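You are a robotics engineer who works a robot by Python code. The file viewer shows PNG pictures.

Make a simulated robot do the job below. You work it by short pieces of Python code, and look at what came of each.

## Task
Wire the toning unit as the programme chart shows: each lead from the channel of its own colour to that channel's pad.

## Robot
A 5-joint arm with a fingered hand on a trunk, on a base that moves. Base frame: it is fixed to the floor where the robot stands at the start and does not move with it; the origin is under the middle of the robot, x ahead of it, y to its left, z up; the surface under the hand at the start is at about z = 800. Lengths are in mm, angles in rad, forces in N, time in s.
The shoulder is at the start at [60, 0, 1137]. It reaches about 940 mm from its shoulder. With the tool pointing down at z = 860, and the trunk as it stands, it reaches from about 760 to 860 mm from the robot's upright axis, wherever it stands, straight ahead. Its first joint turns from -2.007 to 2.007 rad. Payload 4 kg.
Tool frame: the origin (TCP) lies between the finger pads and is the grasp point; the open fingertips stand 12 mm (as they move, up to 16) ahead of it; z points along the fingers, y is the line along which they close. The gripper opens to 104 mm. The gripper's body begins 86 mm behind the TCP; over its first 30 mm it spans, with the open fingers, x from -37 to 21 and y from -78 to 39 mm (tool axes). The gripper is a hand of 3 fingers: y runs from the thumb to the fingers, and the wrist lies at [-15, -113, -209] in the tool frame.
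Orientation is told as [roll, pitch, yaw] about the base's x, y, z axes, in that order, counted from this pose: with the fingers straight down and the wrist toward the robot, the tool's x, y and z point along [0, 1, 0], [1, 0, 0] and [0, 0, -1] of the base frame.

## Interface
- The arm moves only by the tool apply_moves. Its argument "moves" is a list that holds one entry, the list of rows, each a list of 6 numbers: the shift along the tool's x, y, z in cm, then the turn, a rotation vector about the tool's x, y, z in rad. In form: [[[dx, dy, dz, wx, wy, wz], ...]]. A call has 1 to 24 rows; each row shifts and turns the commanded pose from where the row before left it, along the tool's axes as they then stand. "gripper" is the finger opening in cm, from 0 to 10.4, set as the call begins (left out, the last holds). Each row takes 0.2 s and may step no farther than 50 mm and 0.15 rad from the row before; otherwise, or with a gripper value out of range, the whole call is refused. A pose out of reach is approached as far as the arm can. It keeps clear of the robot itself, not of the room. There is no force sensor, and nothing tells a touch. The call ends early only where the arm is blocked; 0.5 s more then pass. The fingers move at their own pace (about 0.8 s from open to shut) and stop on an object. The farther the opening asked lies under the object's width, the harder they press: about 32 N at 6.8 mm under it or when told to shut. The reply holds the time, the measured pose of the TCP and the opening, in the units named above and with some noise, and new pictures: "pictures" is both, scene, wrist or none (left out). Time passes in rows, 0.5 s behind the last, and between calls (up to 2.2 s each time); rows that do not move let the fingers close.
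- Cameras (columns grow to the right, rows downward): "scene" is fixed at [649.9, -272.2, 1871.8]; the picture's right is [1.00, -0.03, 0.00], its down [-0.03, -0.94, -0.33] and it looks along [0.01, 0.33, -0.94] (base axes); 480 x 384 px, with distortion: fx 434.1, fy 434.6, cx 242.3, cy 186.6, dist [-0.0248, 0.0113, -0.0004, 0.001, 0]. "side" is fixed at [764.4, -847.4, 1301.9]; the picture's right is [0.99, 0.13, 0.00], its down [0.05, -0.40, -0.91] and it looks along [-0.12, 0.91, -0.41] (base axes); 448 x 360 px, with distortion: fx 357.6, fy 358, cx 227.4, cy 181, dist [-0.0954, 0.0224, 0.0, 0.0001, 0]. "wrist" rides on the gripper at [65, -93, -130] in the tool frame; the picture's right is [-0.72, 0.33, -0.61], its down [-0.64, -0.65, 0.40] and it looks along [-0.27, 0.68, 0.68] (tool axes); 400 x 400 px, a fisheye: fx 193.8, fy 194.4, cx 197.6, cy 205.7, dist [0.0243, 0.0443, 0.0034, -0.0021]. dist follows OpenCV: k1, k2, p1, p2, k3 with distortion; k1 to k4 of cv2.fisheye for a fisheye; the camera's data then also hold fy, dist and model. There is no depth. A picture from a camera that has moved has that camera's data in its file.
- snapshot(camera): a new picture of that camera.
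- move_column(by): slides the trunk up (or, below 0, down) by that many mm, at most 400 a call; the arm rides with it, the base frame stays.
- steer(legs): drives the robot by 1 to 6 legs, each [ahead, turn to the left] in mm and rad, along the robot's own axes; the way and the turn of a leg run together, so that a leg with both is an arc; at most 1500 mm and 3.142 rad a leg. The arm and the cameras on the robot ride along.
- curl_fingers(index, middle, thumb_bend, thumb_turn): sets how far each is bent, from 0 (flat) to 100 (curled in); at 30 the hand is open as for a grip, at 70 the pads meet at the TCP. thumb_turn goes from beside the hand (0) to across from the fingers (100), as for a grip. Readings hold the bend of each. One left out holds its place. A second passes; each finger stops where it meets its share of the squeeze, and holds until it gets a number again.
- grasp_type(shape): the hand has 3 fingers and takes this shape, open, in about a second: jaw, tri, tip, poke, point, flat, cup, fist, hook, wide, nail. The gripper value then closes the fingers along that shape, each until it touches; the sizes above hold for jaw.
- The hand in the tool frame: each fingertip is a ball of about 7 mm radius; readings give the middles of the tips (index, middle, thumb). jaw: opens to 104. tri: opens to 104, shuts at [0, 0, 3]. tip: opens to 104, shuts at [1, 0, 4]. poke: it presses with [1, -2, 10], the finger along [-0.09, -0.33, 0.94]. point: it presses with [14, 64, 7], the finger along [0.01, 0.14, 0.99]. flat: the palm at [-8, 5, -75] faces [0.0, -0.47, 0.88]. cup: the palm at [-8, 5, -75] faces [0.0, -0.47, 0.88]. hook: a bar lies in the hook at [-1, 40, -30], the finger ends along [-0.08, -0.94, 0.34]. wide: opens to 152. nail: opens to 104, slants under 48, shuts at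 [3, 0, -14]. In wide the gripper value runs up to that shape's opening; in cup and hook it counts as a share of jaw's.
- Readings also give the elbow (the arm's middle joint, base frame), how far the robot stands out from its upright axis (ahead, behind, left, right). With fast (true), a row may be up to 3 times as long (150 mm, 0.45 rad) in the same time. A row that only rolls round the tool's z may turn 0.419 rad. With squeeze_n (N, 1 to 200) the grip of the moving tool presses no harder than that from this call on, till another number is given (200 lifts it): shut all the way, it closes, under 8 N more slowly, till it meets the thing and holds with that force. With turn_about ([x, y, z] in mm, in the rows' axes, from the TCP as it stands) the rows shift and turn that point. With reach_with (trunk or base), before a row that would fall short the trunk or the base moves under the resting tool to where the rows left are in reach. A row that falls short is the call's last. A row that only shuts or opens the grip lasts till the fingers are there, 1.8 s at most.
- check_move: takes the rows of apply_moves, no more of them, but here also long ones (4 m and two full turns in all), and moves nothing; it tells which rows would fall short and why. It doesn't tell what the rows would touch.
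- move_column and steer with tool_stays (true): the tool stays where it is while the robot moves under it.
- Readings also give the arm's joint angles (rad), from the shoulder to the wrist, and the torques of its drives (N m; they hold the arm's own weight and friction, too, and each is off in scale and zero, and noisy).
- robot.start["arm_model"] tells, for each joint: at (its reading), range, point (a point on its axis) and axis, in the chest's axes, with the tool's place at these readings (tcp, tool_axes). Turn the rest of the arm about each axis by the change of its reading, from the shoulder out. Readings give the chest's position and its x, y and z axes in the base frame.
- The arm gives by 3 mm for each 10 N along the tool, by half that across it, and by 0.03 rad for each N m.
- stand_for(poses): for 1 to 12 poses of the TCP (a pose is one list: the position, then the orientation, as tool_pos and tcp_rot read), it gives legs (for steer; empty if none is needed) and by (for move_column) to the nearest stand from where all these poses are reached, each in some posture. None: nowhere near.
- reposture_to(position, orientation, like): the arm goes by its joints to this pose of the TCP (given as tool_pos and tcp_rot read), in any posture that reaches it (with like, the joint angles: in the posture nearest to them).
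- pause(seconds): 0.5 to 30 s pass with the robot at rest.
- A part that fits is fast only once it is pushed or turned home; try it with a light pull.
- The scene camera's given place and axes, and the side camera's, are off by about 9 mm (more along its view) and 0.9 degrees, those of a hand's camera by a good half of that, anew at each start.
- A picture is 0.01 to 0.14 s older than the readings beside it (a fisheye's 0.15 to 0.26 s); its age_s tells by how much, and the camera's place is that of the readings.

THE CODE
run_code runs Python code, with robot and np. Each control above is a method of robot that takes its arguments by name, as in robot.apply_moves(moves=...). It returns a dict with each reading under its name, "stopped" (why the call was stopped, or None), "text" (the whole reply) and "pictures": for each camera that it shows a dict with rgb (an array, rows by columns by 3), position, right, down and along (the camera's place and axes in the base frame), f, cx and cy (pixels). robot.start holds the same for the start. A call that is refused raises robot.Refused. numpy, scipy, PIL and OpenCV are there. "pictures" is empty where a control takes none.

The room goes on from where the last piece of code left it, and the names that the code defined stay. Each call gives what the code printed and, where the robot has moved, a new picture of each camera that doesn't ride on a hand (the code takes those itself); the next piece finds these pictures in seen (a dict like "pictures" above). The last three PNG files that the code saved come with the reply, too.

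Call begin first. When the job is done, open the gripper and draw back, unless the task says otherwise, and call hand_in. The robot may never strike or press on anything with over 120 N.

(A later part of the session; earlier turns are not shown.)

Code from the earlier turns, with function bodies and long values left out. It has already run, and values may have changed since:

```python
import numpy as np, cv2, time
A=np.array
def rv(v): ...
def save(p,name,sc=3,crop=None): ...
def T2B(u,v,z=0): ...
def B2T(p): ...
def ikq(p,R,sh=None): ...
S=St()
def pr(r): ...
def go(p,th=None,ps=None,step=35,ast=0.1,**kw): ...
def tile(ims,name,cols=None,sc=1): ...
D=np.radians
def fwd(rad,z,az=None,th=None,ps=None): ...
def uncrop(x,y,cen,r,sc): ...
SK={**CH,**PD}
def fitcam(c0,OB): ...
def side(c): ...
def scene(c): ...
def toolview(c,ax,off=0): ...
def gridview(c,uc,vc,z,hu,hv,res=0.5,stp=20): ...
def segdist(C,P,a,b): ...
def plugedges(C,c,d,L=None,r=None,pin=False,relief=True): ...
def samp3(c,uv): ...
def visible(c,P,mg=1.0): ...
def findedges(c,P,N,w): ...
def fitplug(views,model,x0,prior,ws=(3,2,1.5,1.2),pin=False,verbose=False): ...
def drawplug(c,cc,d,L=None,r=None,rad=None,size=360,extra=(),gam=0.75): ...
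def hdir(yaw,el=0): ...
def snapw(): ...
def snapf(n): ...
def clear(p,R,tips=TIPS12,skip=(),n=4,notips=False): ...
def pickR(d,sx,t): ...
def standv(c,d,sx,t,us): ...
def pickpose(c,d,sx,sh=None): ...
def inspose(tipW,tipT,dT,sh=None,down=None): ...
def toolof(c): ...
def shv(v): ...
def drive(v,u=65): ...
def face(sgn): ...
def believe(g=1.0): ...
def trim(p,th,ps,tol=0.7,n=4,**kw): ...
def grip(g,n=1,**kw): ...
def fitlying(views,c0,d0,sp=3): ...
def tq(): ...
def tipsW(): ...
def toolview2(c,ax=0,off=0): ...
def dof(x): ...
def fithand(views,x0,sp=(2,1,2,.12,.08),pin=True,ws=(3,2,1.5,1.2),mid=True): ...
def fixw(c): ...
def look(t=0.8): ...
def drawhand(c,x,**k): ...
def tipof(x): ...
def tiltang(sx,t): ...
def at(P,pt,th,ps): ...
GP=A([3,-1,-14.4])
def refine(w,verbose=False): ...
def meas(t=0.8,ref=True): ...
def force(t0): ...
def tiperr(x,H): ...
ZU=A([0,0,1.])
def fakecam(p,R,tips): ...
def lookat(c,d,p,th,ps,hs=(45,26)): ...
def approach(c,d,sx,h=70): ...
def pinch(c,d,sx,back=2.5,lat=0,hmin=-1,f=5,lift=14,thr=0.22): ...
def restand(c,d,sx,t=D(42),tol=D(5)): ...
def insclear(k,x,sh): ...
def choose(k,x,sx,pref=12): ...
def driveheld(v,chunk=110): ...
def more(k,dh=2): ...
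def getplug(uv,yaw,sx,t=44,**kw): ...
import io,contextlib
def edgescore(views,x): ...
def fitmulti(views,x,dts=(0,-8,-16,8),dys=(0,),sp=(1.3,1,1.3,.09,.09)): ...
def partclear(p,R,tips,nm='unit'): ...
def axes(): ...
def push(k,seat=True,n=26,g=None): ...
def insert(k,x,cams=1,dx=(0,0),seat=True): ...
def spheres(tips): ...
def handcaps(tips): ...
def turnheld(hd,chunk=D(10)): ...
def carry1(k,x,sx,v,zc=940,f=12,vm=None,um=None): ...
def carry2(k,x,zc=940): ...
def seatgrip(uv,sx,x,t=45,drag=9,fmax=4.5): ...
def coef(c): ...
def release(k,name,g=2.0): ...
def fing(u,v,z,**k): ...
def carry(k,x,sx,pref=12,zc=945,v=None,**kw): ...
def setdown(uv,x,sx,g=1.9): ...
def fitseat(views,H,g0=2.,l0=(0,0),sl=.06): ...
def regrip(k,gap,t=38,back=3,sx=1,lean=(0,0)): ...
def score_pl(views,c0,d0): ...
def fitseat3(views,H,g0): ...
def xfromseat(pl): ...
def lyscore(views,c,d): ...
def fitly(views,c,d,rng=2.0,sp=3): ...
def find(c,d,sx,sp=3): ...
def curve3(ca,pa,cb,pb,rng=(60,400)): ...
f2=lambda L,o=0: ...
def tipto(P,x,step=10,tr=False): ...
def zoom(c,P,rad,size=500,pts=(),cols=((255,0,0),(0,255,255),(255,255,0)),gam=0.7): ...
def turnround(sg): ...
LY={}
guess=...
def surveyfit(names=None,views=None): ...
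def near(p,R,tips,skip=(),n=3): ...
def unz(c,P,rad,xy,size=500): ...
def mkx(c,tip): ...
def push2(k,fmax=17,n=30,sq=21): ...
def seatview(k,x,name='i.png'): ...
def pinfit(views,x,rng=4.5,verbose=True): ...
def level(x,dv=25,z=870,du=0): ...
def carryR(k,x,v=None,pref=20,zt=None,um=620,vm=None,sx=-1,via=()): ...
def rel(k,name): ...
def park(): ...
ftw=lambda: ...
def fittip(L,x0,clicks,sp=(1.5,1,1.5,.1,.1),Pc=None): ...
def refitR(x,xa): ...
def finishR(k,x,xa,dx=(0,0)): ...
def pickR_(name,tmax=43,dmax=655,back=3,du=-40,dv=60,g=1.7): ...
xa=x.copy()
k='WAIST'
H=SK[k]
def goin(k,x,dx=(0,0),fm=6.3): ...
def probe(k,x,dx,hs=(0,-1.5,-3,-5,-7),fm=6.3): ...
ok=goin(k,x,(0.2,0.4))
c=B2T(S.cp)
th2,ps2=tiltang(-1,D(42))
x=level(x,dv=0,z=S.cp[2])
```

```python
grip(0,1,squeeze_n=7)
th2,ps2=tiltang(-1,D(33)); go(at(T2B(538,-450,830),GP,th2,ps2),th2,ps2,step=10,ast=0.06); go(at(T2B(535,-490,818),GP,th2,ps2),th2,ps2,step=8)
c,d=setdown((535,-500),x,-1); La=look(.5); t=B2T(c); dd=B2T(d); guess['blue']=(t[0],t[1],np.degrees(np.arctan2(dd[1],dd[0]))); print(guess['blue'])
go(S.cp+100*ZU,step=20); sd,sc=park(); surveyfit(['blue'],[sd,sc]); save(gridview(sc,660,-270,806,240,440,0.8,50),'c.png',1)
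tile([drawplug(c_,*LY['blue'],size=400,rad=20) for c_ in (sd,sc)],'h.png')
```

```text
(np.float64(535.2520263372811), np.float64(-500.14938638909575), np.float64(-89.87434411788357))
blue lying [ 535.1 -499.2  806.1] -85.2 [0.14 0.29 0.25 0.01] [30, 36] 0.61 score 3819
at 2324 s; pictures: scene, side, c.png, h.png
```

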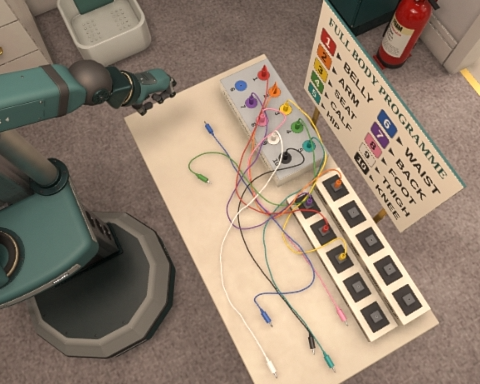

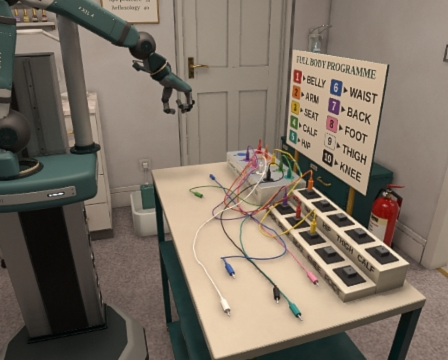

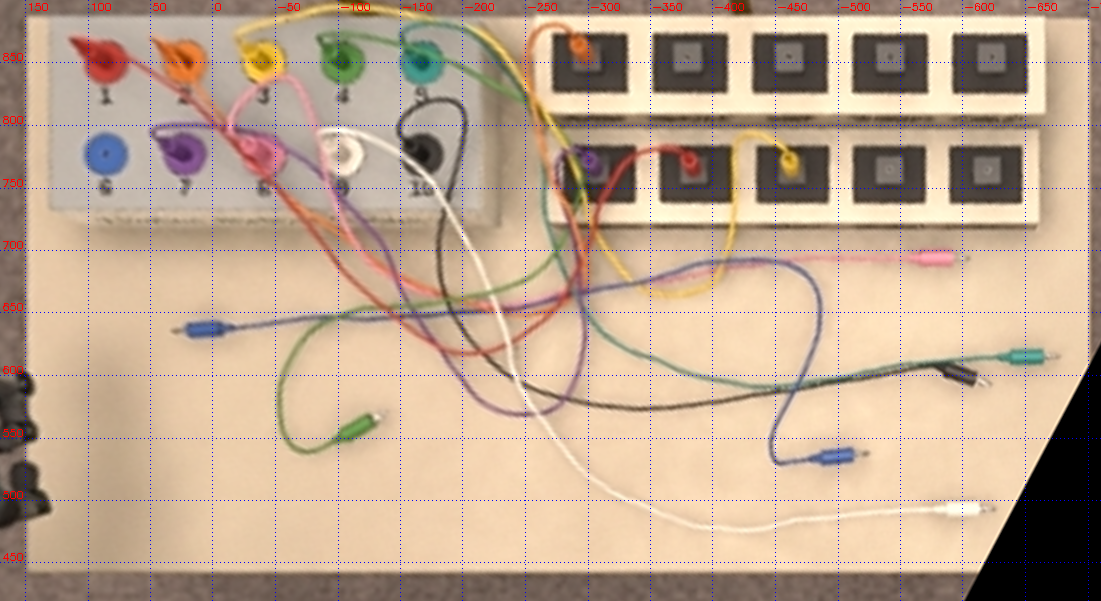

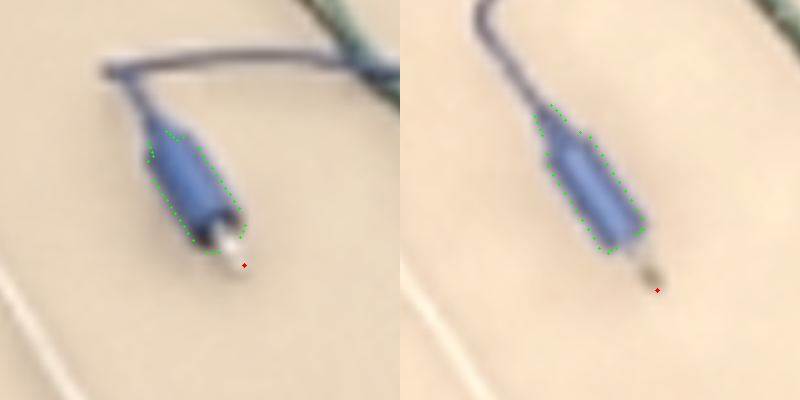

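```python
def pickR_(name,tmax=43,dmax=655,back=3,du=-10,dv=25,g=1.7,seat=None,ts=45,survey=True):
    if survey:
        sd,sc=park(); surveyfit(views=[sd,sc]); save(gridview(sc,660,-420,806,240,300,0.6,50),'c.png',1)
    c,d=LY[name]; s0=B2T(S.sh); tips=A([[3,16,-13.5],[-9,-3.5,-50],[2.5,-19,-15]])
    for t in range(tmax,0,-1):
        v=standv(c,d,-1,D(t),s0[0]); R=pickR(d,-1,D(t)); p=c-R@GP; q,Dd=ikq(p,R,T2B(s0[0],v,s0[2]))
        if Dd<dmax: break
    p=p-back*d+1.2*ZU; nr=near(p,R,tips,skip=(name,)); cl=clear(p,R,tips,skip=('table',),n=1); print('tilt',t,'stand',round(v),nr,cl)
    assert cl[0][0]>4,'too near the rack'
    fwd(480,980,D(-10)); c1,d1=getplug(guess[name][:2],guess[name][2],-1,t=t)
    c1=c1+0.5*((c-c1)@d1)*d1; grip(g,2,squeeze_n=5)
    x=pinch(c1,d1,-1,back=back,lat=0,hmin=-2)
    if S.r['width']>6:
        del LY[name],guess[name]; tt=np.pi-pickpose(c1,d1,-1)[2]
        if seat is not None:
            grip(0,1,squeeze_n=10); go(S.cp+25*ZU,step=10); x[4]=0; x=seatgrip(seat,-1,x,t=ts,drag=12); tt=np.pi-D(ts-5)
        tp=A(S.r['fingertips']); m=(tp[0]+tp[2])/2
        x=A([0,0,0,tt,0]); x[:3]=m+2.5*dof(x)-1.0*A([-np.sin(tt),0,np.cos(tt)]); x=level(x,du=du,dv=dv)
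    return x
x=pickR_('blue',tmax=30,seat=(535,-490),survey=False)
```

```text
tilt 30 stand -233 [(68.0, 'white', 4), (78.9, 'black', 8), (124.3, 'pink', 2)] [(125.8, 'tier1', 2)]
lying [ 535.2 -499.6  806.3] -93.1 [0.28 0.36 0.28 0.01] [30, 31] 1.02 score 3018
lying [ 537.1 -500.8  806. ] -99.1 [0.26 0.39 0.28 0.01] [19, 24] 0.94 score 2409
lying [ 534.6 -499.1  806.4] -90.2 [0.2  0.39 0.27 0.01] [30, 30] 0.88 score 2967
tilt 42.0 clear [(125.4, 'tier1', 2), (153.0, 'SEAT', 2)]
touch -2.0 [0.4 2.2 0.4] [807.7 808.4] [-0.5 -0.6  4.3]
shut 10.1 [[4.2, 10.8, -14.0], [-8.7, -3.6, -53.4], [3.1, -12.8, -14.7]] [807.  808.2]
lifted 8.8 [[2.7, 11.2, -14.5], [-8.8, -3.0, -53.6], [2.8, -13.2, -14.3]]
hand c [ -1.   -1.5 -10.8] tilt,yaw [133.   -4.6] tip [-18.7  -3.6   8.1] along -5.2 off 0.3 sd [0.55 0.6  0.68] [1.9 4.2] [18] 0.58 score 815
814 [812.7 813.9] 8.3 [ 0.3  0.1 -0.3]
811 [808.7 809.9] 8.3 [ 0.9  0.  -0.7]
809 [807.8 810.8] 8.3 [-0.1 -0.   0.3]
807.5 [808. 810.] 8.4 [-1.3  0.4  3.9]
806 [806.4 808.8] 9.1 [-2.5  0.   7.6]
hand c [ -2.4  -1.4 -10.3] tilt,yaw [136.    1.1] tip [-21.1  -0.9   7.8] along -6.2 off 0.7 sd [0.68 0.62 0.74] [2.4 4. ] [12] 0.58 score 559
8.1 [[3.0, 9.8, -13.5], [-8.7, -4.1, -54.1], [2.0, -12.6, -14.8]]
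hand c [  0.2  -1.  -13. ] tilt,yaw [140.7   0. ] tip [-19.9  -1.    3.5] along -3.1 off 0.8 sd [0.75 0.46 0.66] [1.5 1.7] [11] 0.84
8.4
at 2387 s; pictures: scene, side, p.png, s.png, h.png
```

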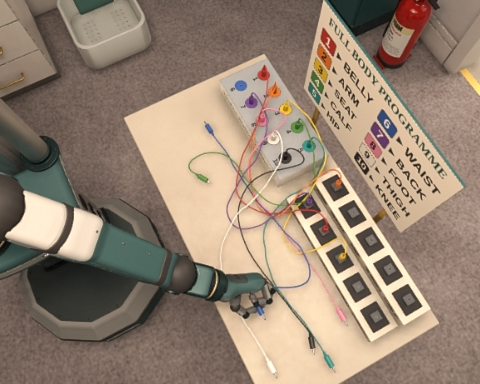

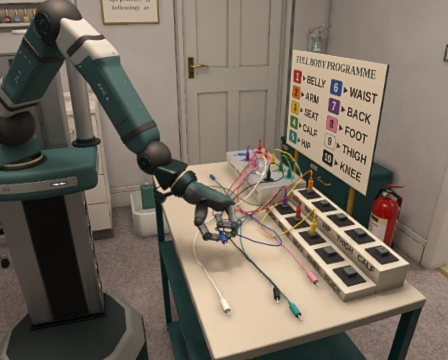

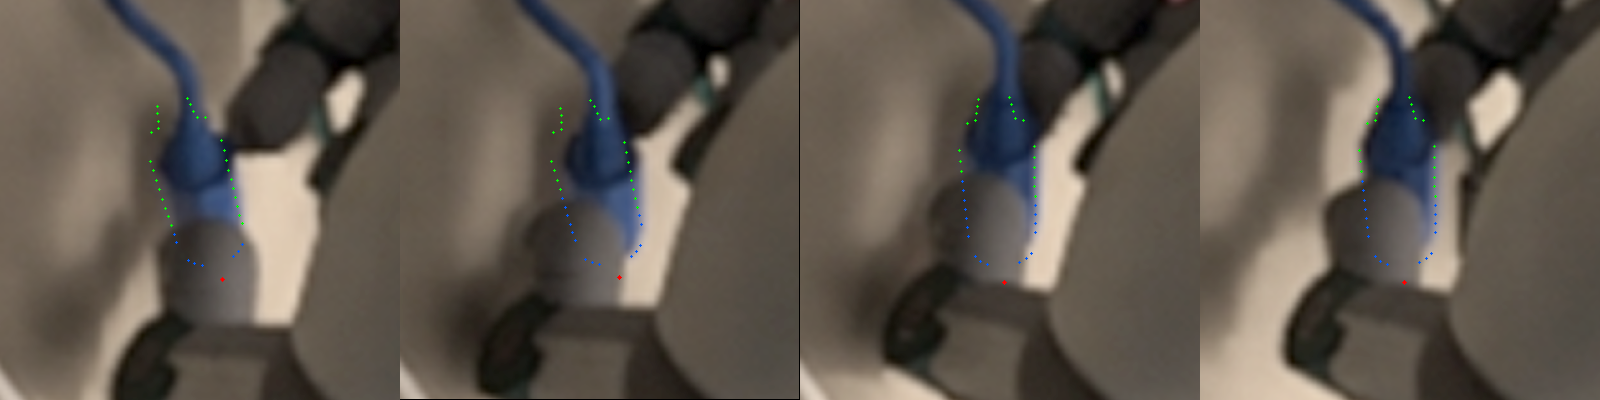

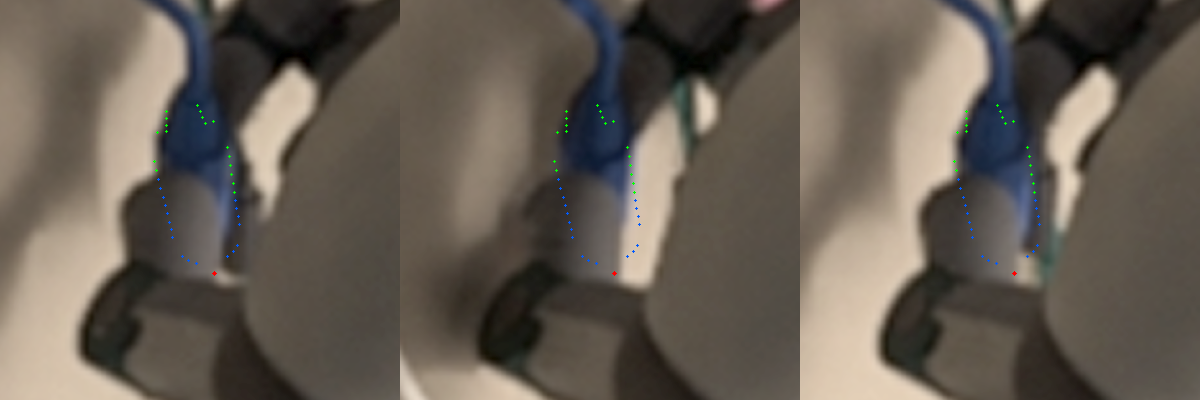

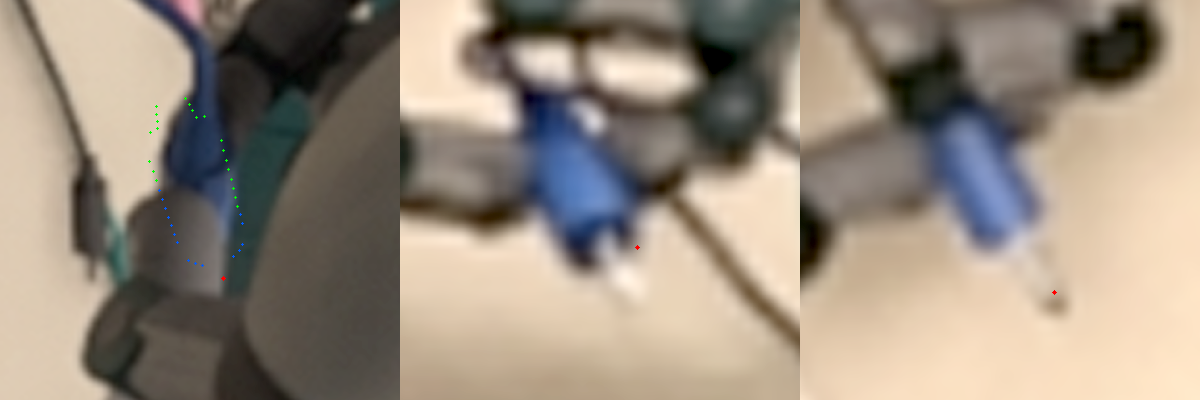

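```python
x=fittip(S.Lh,A([-1,-1.5,-10.5,D(128),0]),{1:(238,303),2:(258,307)})
```

```text
c [ -1.1  -1.4 -10.8] [125.2   0.1] tip [-16.1  -1.3  10.4] along -5.3 off 1.4 564 0.79
at 2387 s; pictures: h.png
```

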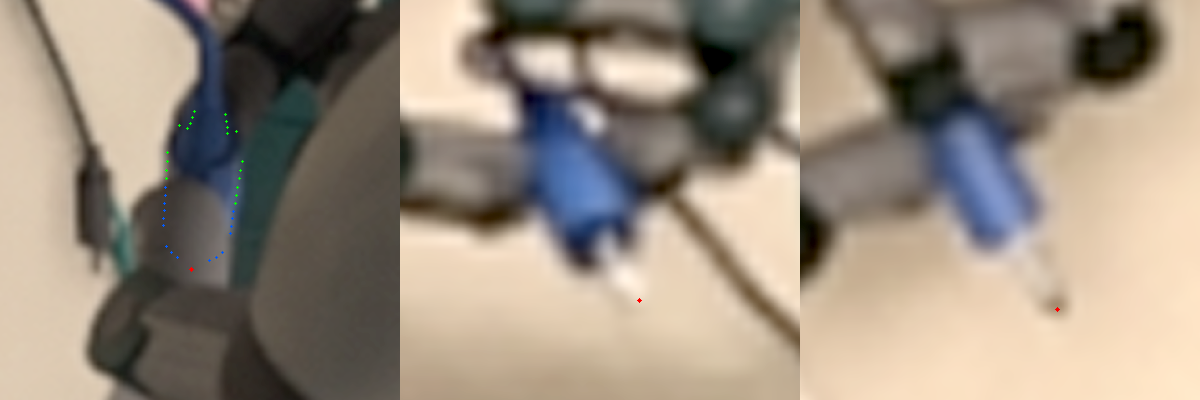

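```python
def refitR(x,xa,dts=(0,-5,5,10)):
    best=None; tp=S.w['tips']; piv=x[:3]+(((tp[0]+tp[2])/2-x[:3])@dof(x))*dof(x)
    for dt in dts:
        x0=x.copy(); x0[3]+=D(dt); x0[:3]=piv+rv([0,-D(dt),0])@(x[:3]-piv); x0[1]=xa[1]; x0[4]=xa[4]; o=io.StringIO()
        with contextlib.redirect_stdout(o): x1=fithand([S.w],x0,sp=(.6,.3,.6,.04,.012),ws=(2,1.5,1.2))
        s_=edgescore([S.w],x1)*(1.03 if dt==0 else 1)
        if best is None or s_>best[0]: best=(s_,x1,o.getvalue())
    print(best[2].strip()); return best[1]
xa=x.copy(); k='WAIST'; H=SK[k]
x1=carryR(k,x,zt=940); x=refitR(x,xa)
tile([drawhand(S.w,x,extra=[H],size=500),zoom(S.w,S.mp+S.mR@x[:3],30,500)],'i.png')
```

```text
stand v -59 az 23 (19.6, 'post2', 1) 669
[(22.0, 'chart', 1), (24.1, 'post2', 1)]
[-0.442  0.945  0.022]
hand c [ -0.1  -1.4 -11. ] tilt,yaw [126.   -0.2] tip [-15.4  -1.4  10.1] along -5.1 off 0.7 sd [0.33 0.37 0.47] [0.7 1.2] [17, 10, 17, 10] 0.69
8.1 [-0.5  1.  12.1] [-0.2  1.2 12.8] (20.7, 'post2', 1)
hand c [ -0.5  -1.4 -10.8] tilt,yaw [128.6   0. ] tip [-16.7  -1.4   9.5] along -5.5 off 0.7 sd [0.35 0.26 0.44] [1.  0.7] [16] 0.78
at 2407 s; pictures: scene, side, h.png, i.png
```

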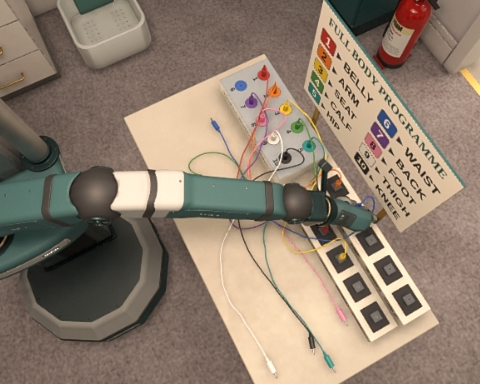

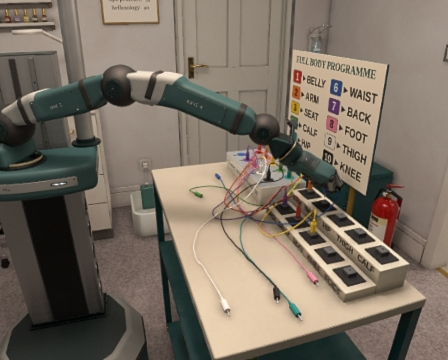

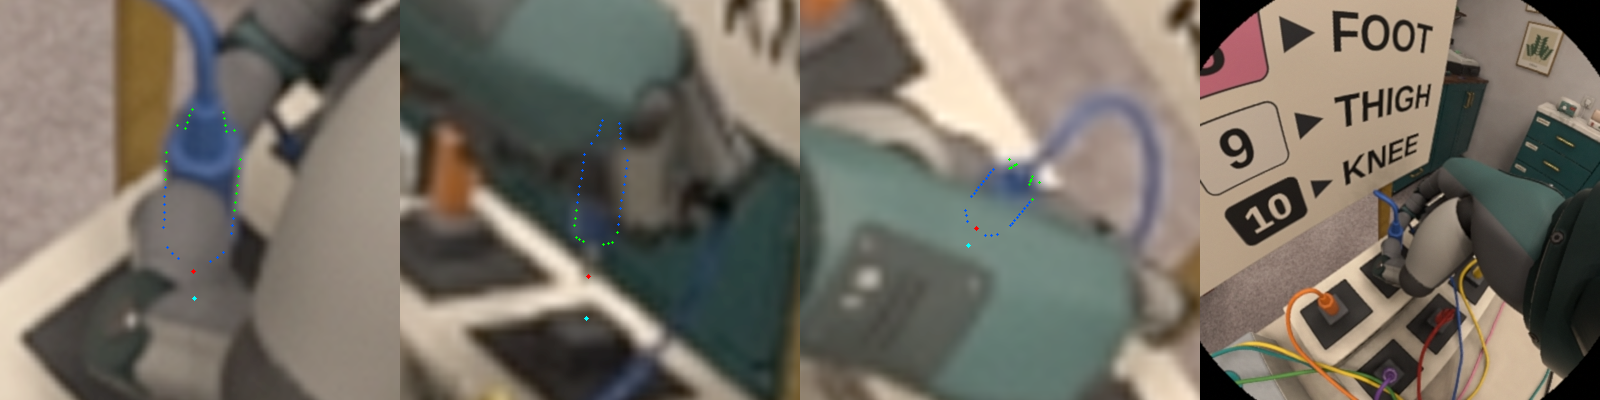

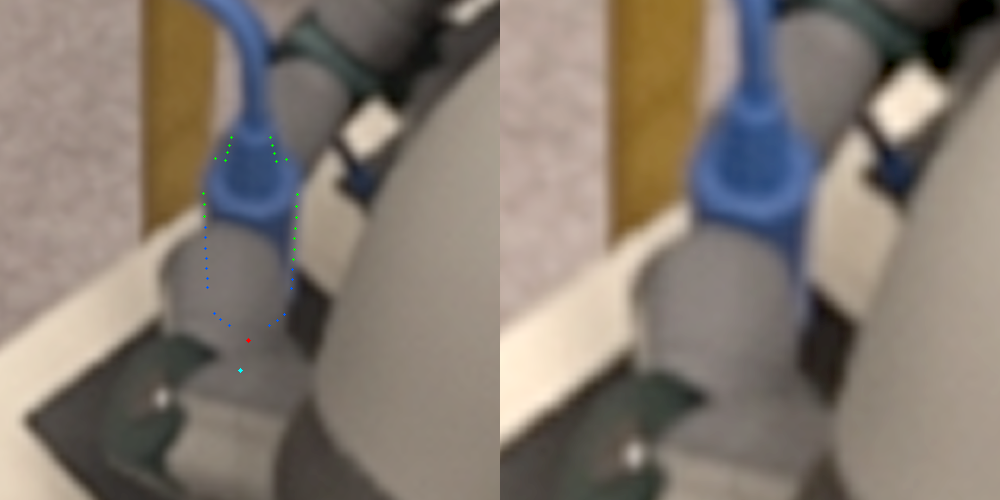

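```python
x=(x+x1)/2; grip(0,1,squeeze_n=16); print(tipto(H+7*ZU,x,4,True)); La=look(.5)
x=fithand(La[:2],x,sp=(.5,.3,.5,.025,.012),ws=(2,1.5,1.2))
ok=goin(k,x); print(ok)
if ok: rel(k,'blue')
```

```text
[-0.81   0.193  1.233]
hand c [ -0.2  -1.6 -10.5] tilt,yaw [127.7  -0.2] tip [-16.2  -1.7  10. ] along -5.5 off 0.4 sd [0.29 0.25 0.36] [0.9 0.7] [15, 7] 0.72
hover [ 0.4 -0.6  3.8]
0 [-0.6  0.4  1. ] 8.0 [0. 0. 0.]
-1.5 [-1.3  0.6 -0.9] 8.1 [-0.3  0.1  0.7]
-3 [-1.1 -0.5 -2.9] 8.2 [-0.1  0.3  1.1]
-5 [-0.3  1.  -4.4] 6.5 [-2.6  1.4  2.1]
-7 [-0.7 -0.4 -6.2] 5.8 [0.8 0.8 2.4]
hand c [ -0.7  -1.  -11.2] tilt,yaw [126.5  -0.3] tip [-16.2  -1.2   9.7] along -4.3 off 1.1 sd [0.68 0.62 0.93] [1.3 3.2] [19] 0.62
[-0.   0.2 -7.2] 5.9 [0.3 0.8 5.3]
[-0.4  0.4 -7.1] 6.2 [1.2 1.2 7.2]
[ 0.2 -0.2 -8. ] 6.3 [0.1 1.1 8.3]
[ 0.4  0.  -8.4] 6.5 [-1.3  1.3  8.9]
[  0.4  -1.2 -10. ] 6.7 [-1.5  0.8  9.9]
[  0.8   0.2 -12.7] 6.6 [-3.2  0.8  7.9]
[  0.   -0.7 -13. ] 6.6 [-1.1  2.   9.7]
[  0.1  -0.6 -13.1] 6.7 [-0.9  0.9 11.4]
[ -0.   -0.6 -13.2] 6.7 [-1.2  2.2 12.7]
[  0.   -0.9 -13.6] 6.9 [-1.4  1.2 15.3]
[  0.5  -0.7 -14.9] 6.9 [-1.9  1.4 17.2]
HOME
  gap 1.8 (sd 1.0) lean [-1.9  0.4] [14, 5] 0.74
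True
eased [-1.   0.9  5. ]
open 19.6 [-0.1  0.1  0.2]
way out (8, 3)
  gap 1.9 (sd 0.4) lean [-1.1  1.6] [33, 34] 0.73
  gap 0.5 (sd 0.3) lean [-0.3  1. ] [34, 35, 27] 0.62
at 2453 s; pictures: scene, side, i.png, r.png
```

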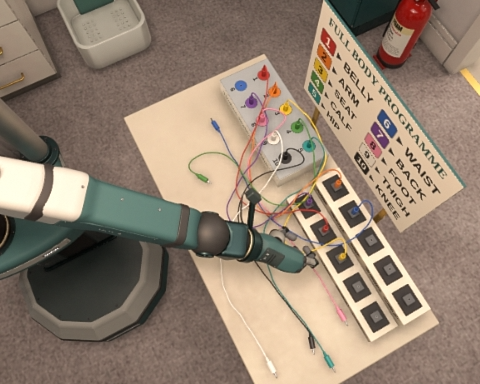

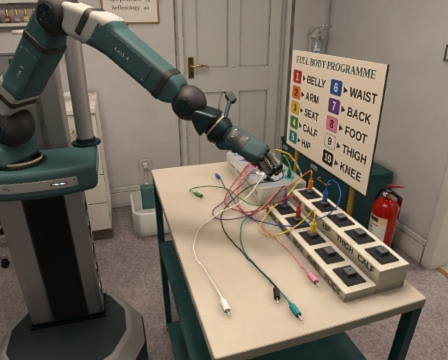

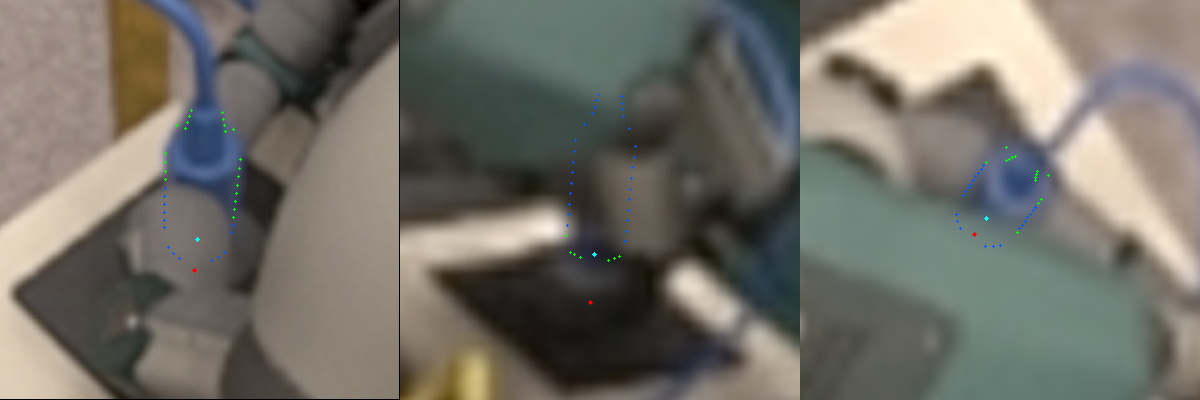

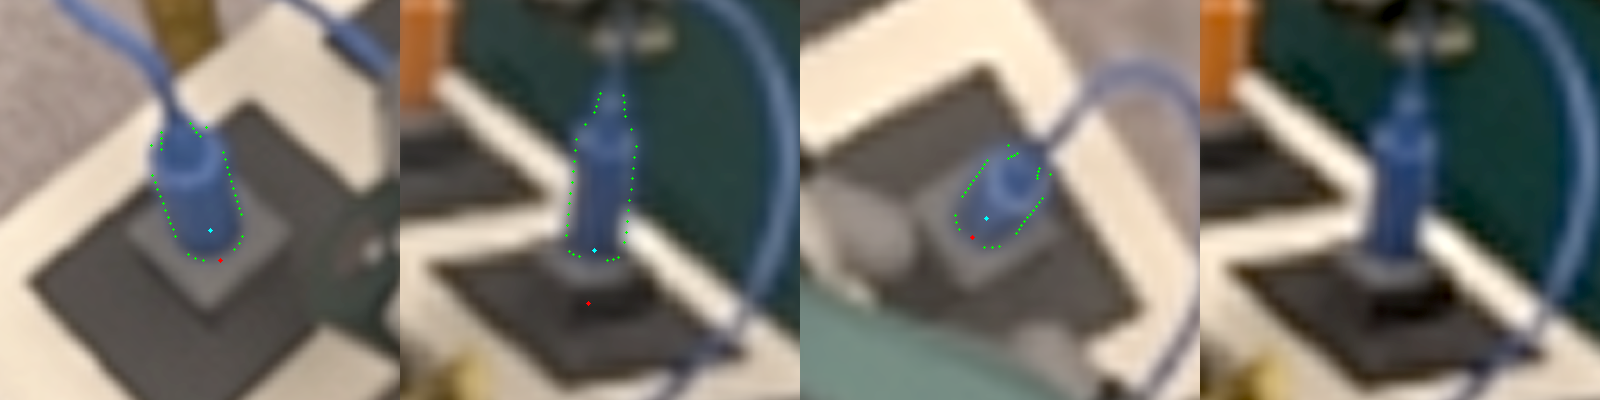

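```python
x=pickR_('teal',tmax=25,seat=(535,-530),ts=46)
```

```text
pink lying [ 692.7 -579.2  806. ] -89.6 [0.17 0.27 0.24 0.02] [34, 34] 0.69 score 3217
teal lying [ 614.5 -651.1  805.3] -89.1 [0.14 0.21 0.22 0.01] [36, 36] 0.56 score 3786
black lying [ 600.5 -597.6  805.7] -109.4 [0.15 0.23 0.25 0.01] [34, 33] 0.6 score 3815
white lying [ 492.7 -599.5  805.8] -90.9 [0.15 0.26 0.24 0.01] [35, 33] 0.77 score 3428
tilt 25 stand -351 [(16.8, 'black', 3), (37.3, 'pink', 2), (70.3, 'white', 5)] [(45.2, 'tier1', 2)]
lying [ 614.  -652.3  806.5] -89.0 [0.24 0.31 0.27 0.01] [36, 36] 0.81 score 3223
tilt 24.9 clear [(46.2, 'tier1', 2), (73.8, 'FOOT', 2)]
touch -2.0 [0.9 0.3 1.3] [809.  809.8] [0.6 0.2 4. ]
shut 10.2 [[3.6, 10.7, -13.6], [-8.1, -3.3, -51.9], [3.6, -13.5, -15.7]] [806.  807.8]
lifted 9.1 [[3.6, 10.7, -13.6], [-7.8, -3.3, -54.1], [2.5, -13.5, -15.5]]
hand c [  0.3  -1.6 -11.6] tilt,yaw [158.1  -3.6] tip [-23.8  -3.3  -1.9] along -3.7 off 1.7 sd [0.79 0.51 0.61] [3.4 3.6] [20] 0.49 score 666
814 [812.8 814.4] 8.4 [-0.5 -0.2  0.4]
811 [811.  812.7] 8.4 [-0.9 -0.3  1.4]
809 [809.4 811.1] 8.5 [0.4 0.1 0.5]
807.5 [807.  809.4] 8.6 [-0.  -0.1  0.8]
806 [808.1 810. ] 8.6 [-0.2 -0.7  4.1]
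805 [807.3 810.1] 8.9 [-1.6  2.2  5.6]
hand c [  1.5  -1.7 -11.3] tilt,yaw [138.7  -1.3] tip [-18.   -2.3   5.9] along -3.1 off 1.3 sd [0.61 0.54 0.67] [2.3 4. ] [20] 0.58 score 915
8.4 [[3.1, 10.2, -13.2], [-8.6, -2.7, -53.6], [2.9, -12.8, -15.3]]
hand c [  1.4  -1.5 -11.5] tilt,yaw [139.5   0.3] tip [-18.3  -1.4   5.4] along -3.3 off 1.4 sd [0.52 0.43 0.57] [1.2 1.6] [20] 0.45
7.2
at 2503 s; pictures: scene, side, p.png, s.png, h.png
```

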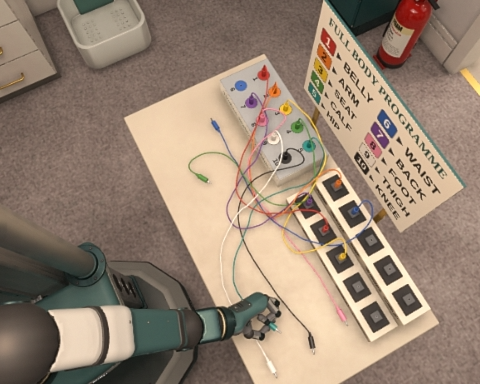

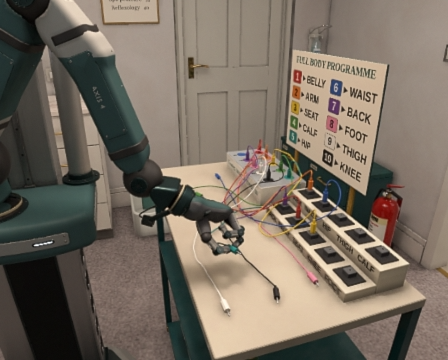

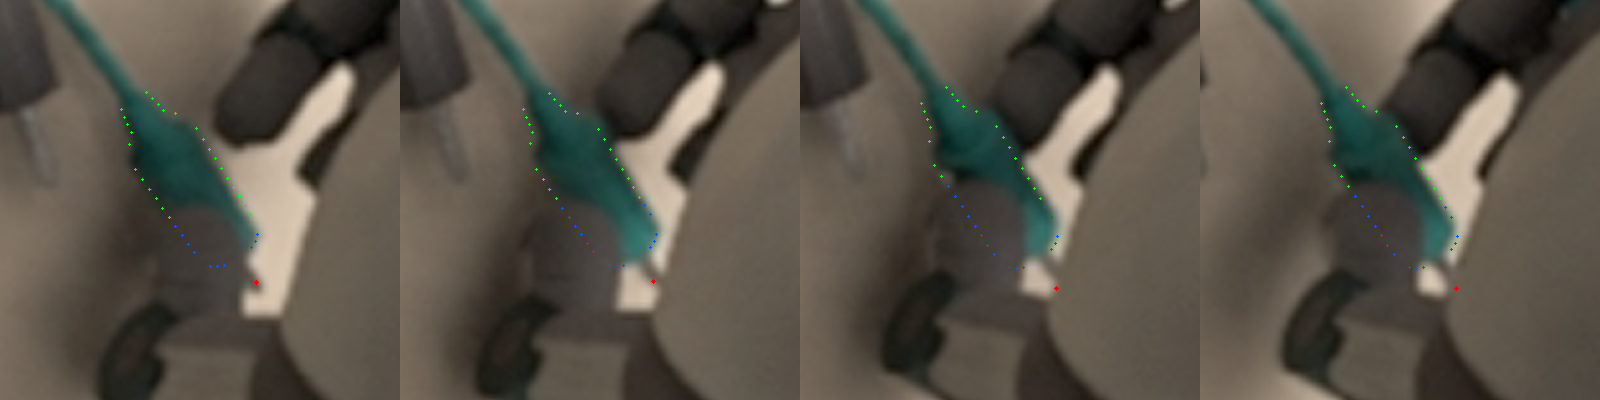

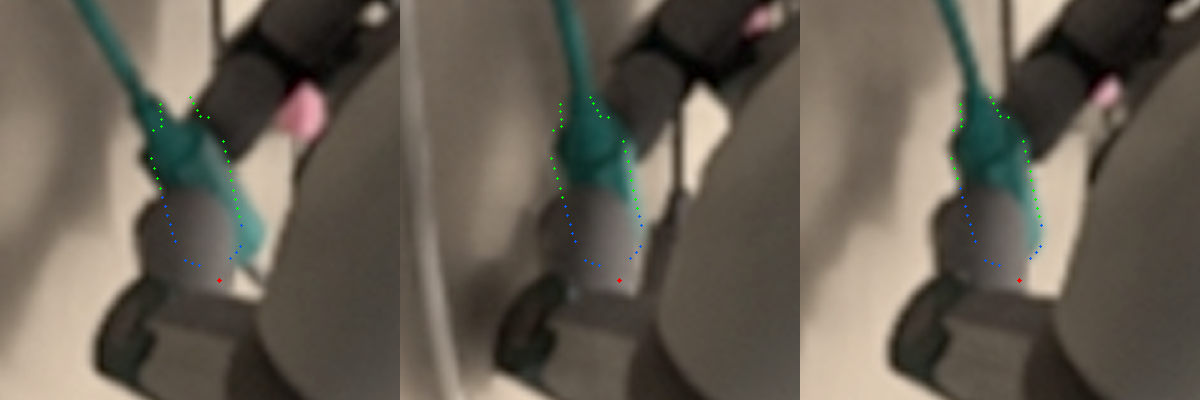

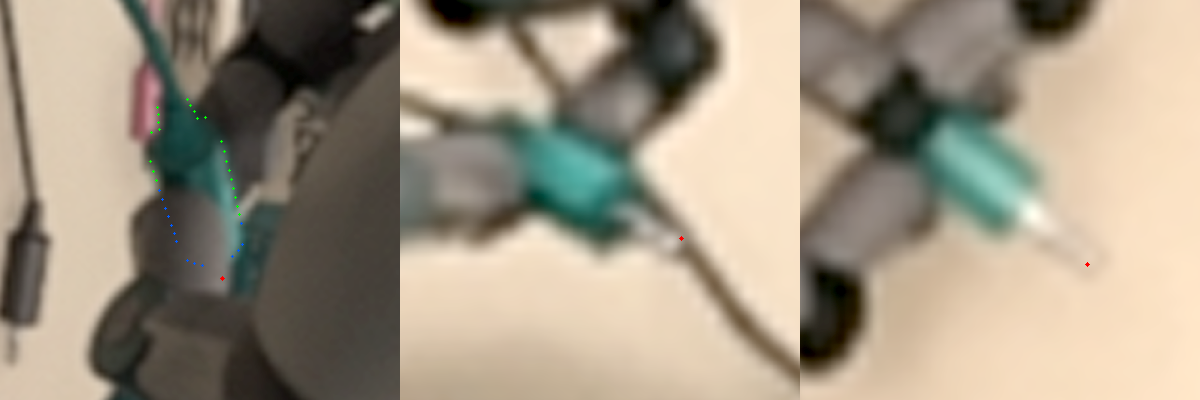

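```python
x=fittip(S.Lh,x,{1:(279,247),2:(292,261)})
xa=x.copy(); k='HIP'; H=SK[k]
save(zoom(S.Lh[2],H,40,500,[H]),'g.png',1)
x1=carryR(k,x,zt=940); x=refitR(x,xa)
tile([drawhand(S.w,x,extra=[H],size=500),zoom(S.w,S.mp+S.mR@x[:3],70,500)],'i.png')
```

```text
c [  1.5  -1.5 -11.4] [137.8   1.1] tip [-17.8  -1.    6.1] along -3.4 off 1.4 895 0.67
stand v -351 az 9 (17.6, 'THIGH', 8) 586
[(22.0, 'chart', 1), (38.8, 'post2', 0)]
[ 0.612 -0.671  0.149]
hand c [  1.7  -2.5 -11.7] tilt,yaw [139.8   0.8] tip [-18.2  -2.2   5.1] along -2.9 off 1.3 sd [0.32 0.25 0.36] [0.7 1. ] [22, 19, 22, 17] 0.7
7.7 [ 0.7 -0.7 12.2] [-0.8 -0.4 12.6] (16.4, 'THIGH', 8)
hand c [  1.6  -1.7 -11.1] tilt,yaw [139.7   1.3] tip [-18.2  -1.1   5.7] along -3.3 off 1.3 sd [0.37 0.25 0.36] [0.7 0.7] [21] 0.57
at 2523 s; pictures: scene, side, g.png, h.png, i.png
```

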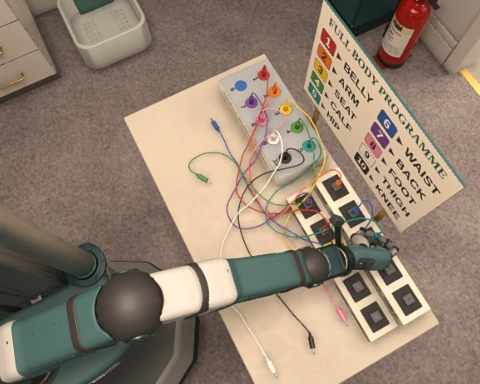

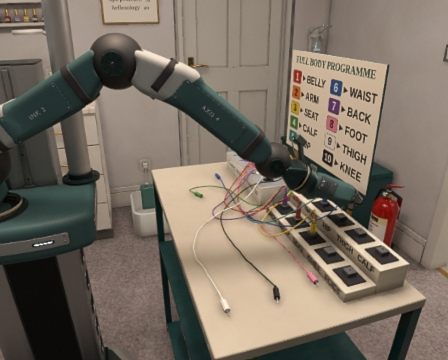

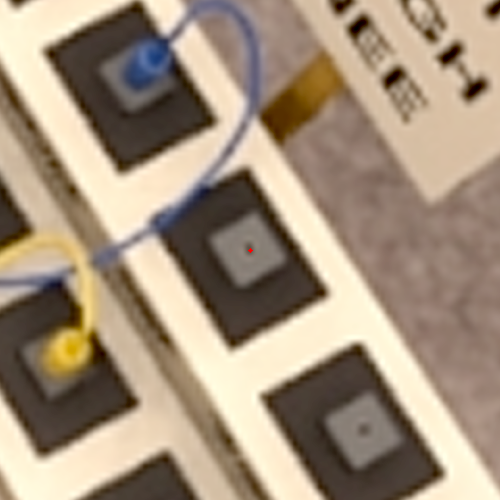

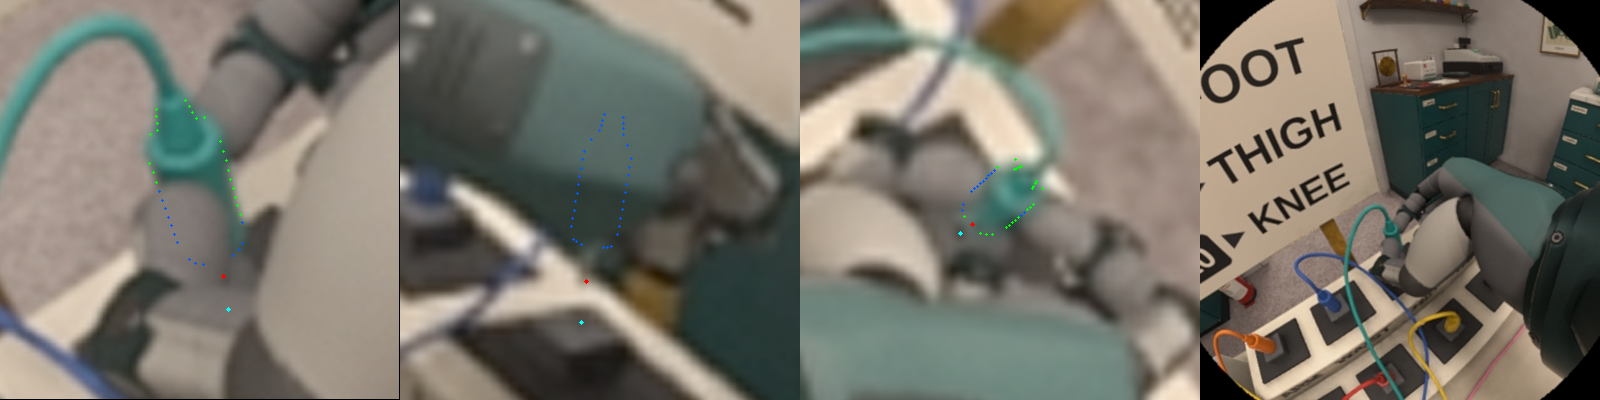

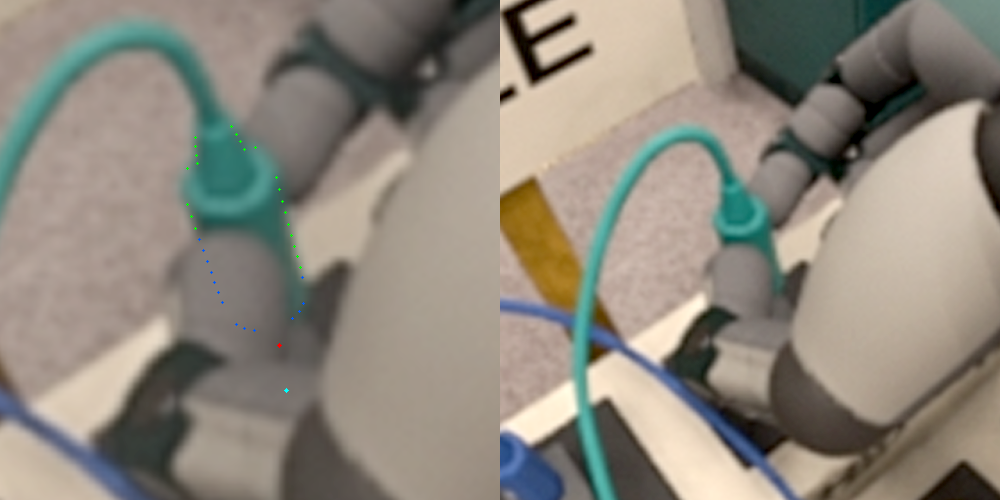

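```python
ok,x=finishR(k,x,xa); print(ok)
if ok: rel(k,'teal')
```

```text
hand c [  1.4  -1.6 -10.9] tilt,yaw [140.    1.2] tip [-18.5  -1.1   5.8] along -3.2 off 1.8 sd [0.37 0.25 0.36] [0.7 0.7] [22] 0.57
[0.942 1.118 0.159]
hand c [  1.3  -1.6 -10.7] tilt,yaw [139.8   1.2] tip [-18.5  -1.1   6.1] along -3.4 off 1.9 sd [0.37 0.25 0.36] [0.8 0.7] [21] 0.48
hover [ 0.3 -0.2  3.7]
0 [0.2 0.9 1.2] 6.9 [ 0.5 -0.2  0.8]
-1.5 [-0.3  0.6 -0. ] 6.9 [ 0.1 -0.4  1.8]
-3 [ 0.1 -0.1 -2.2] 6.9 [ 0.8 -0.9  1.5]
-5 [ 1.1 -0.5 -3.2] 7.1 [-0.3 -0.1  3.8]
-7 [-0.5  0.5 -6.6] 7.1 [ 0.8 -0.8  3. ]
hand c [  0.8  -1.5 -11.3] tilt,yaw [141.   3.] tip [-19.4  -0.1   5. ] along -3.6 off 1.2 sd [0.63 0.58 0.72] [2.2 3. ] [21] 0.63
[ 0.4  0.  -6.9] 6.6 [-1.1 -0.   4.5]
[ 1.   0.1 -8.3] 6.8 [-3.3 -0.3  8.6]
[ 0.9 -1.3 -9.3] 6.9 [-3.6 -0.1 10.3]
[-0.3 -0.5 -9.9] 7.0 [-2.8 -1.7 11. ]
[  0.7  -0.4 -12.5] 7.1 [-2.4 -2.   9.1]
[ -0.2   0.5 -14.1] 7.1 [-1.2 -2.9  9.2]
[ -0.1  -0.  -14.7] 6.8 [-1.3 -3.1  8.9]
[  0.2   0.5 -15.1] 6.8 [-1.7 -2.5 12.1]
[  0.2   0.3 -15.2] 6.8 [-2.9 -0.4 14.5]
[ -0.2   0.2 -14.8] 6.8 [-4.5 -1.1 16.2]
[  0.1  -0.2 -15.6] 6.9 [-6.2 -0.7 19.8]
HOME
  gap 0.9 (sd 0.8) lean [-2.6 -0.1] [22, 16] 0.74
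True
eased [ 2.1 -1.8  3.3]
open 19.4 [ 0.8  0.  -0.4]
way out (8, 3)
  gap -0.7 (sd 0.7) lean [4.3 1.8] [26, 21] 1.04
  gap 0.2 (sd 0.4) lean [-3.1  0.3] [19, 35, 30] 0.62
at 2573 s; pictures: scene, side, i.png, r.png
```

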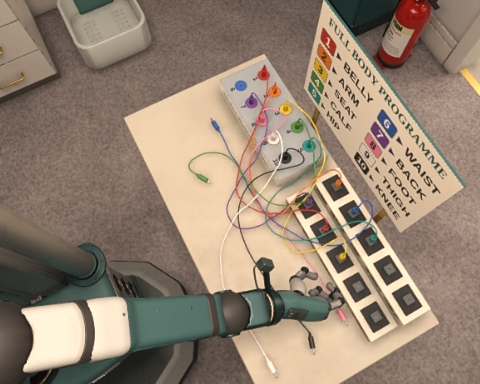

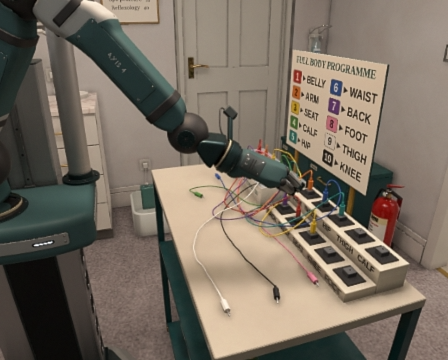

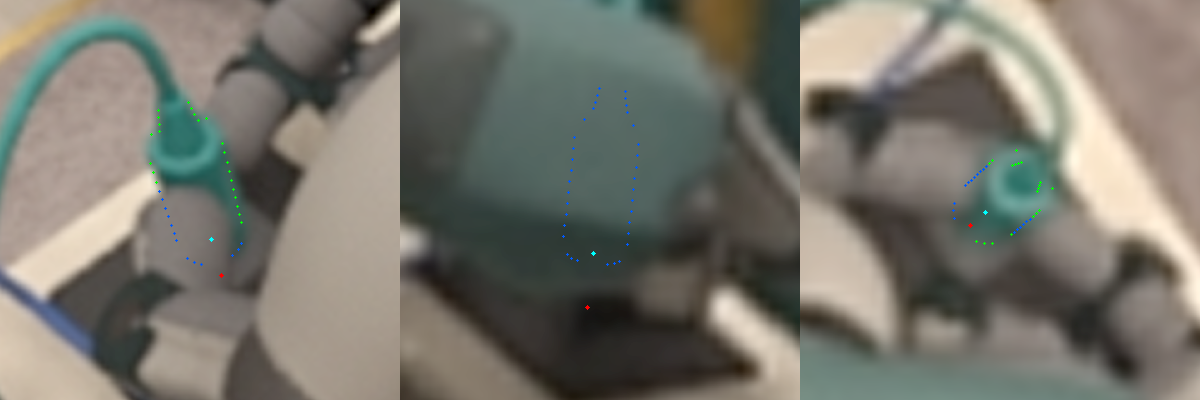

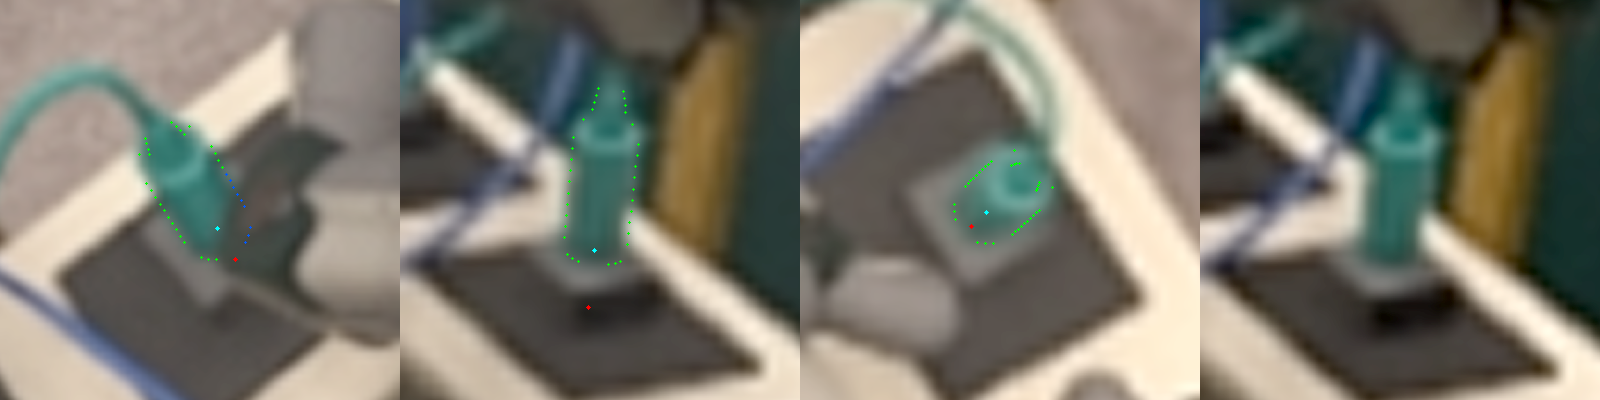

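```python
x=pickR_('black',tmax=18,seat=(560,-540),ts=46)
```

```text
pink lying [ 692.7 -579.1  806. ] -89.5 [0.17 0.26 0.23 0.02] [33, 35] 0.63 score 3235
black lying [ 600.3 -597.3  805.7] -108.1 [0.14 0.22 0.25 0.01] [36, 36] 0.48 score 3825
white lying [ 492.8 -599.5  805.8] -90.4 [0.14 0.25 0.24 0.01] [35, 32] 0.74 score 3406
tilt 18 stand -145 [(34.6, 'pink', 2), (58.3, 'white', 4)] [(57.8, 'tier1', 2)]
lying [ 599.8 -598.5  805.4] -109.3 [0.15 0.29 0.29 0.01] [36, 36] 1.04 score 3314
tilt 16.9 clear [(58.0, 'tier1', 2), (85.2, 'FOOT', 2)]
touch -1.0 [0.3 0.6 0.9] [807.2 809.4] [ 0.3 -1.   6.3]
shut 10.2 [[3.2, 10.8, -15.0], [-9.0, -4.4, -56.1], [3.0, -12.6, -16.3]] [808.2 809.3]
lifted 8.7 [[2.9, 10.6, -13.2], [-9.0, -2.2, -54.0], [3.3, -13.1, -13.9]]
hand c [ -0.8  -1.1 -11.4] tilt,yaw [162.7   1. ] tip [-25.7  -0.7  -3.7] along -4.4 off 0.9 sd [0.52 0.53 0.63] [3.6 3.3] [15] 0.28 score 712
814 [814.3 813.5] 7.9 [ 0.3 -0.2 -0. ]
811 [812.  811.1] 8.0 [ 0.8  0.1 -0.6]
809 [809.1 808.2] 8.2 [ 0.8  0.5 -0.2]
807.5 [808.1 808.2] 8.5 [-0.3 -0.2  1.6]
806 [809.1 808.4] 8.8 [ 0.5 -0.   1.7]
805 [808.7 809.7] 9.0 [-1.8  0.6  5.1]
hand c [  0.6  -0.9 -10.6] tilt,yaw [141.5   0.8] tip [-19.7  -0.5   5.6] along -4.6 off 1.5 sd [0.67 0.57 0.68] [2.6 3.8] [14] 0.28 score 777
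8.3 [[3.0, 11.7, -14.4], [-9.2, -3.6, -54.0], [3.6, -13.1, -15.0]]
hand c [  1.8  -1.4 -12. ] tilt,yaw [141.2   0.7] tip [-18.5  -1.1   4.3] along -3.0 off 0.8 sd [0.55 0.44 0.62] [1.4 1.6] [16] 0.44
8.2
at 2624 s; pictures: scene, side, p.png, s.png, h.png
```

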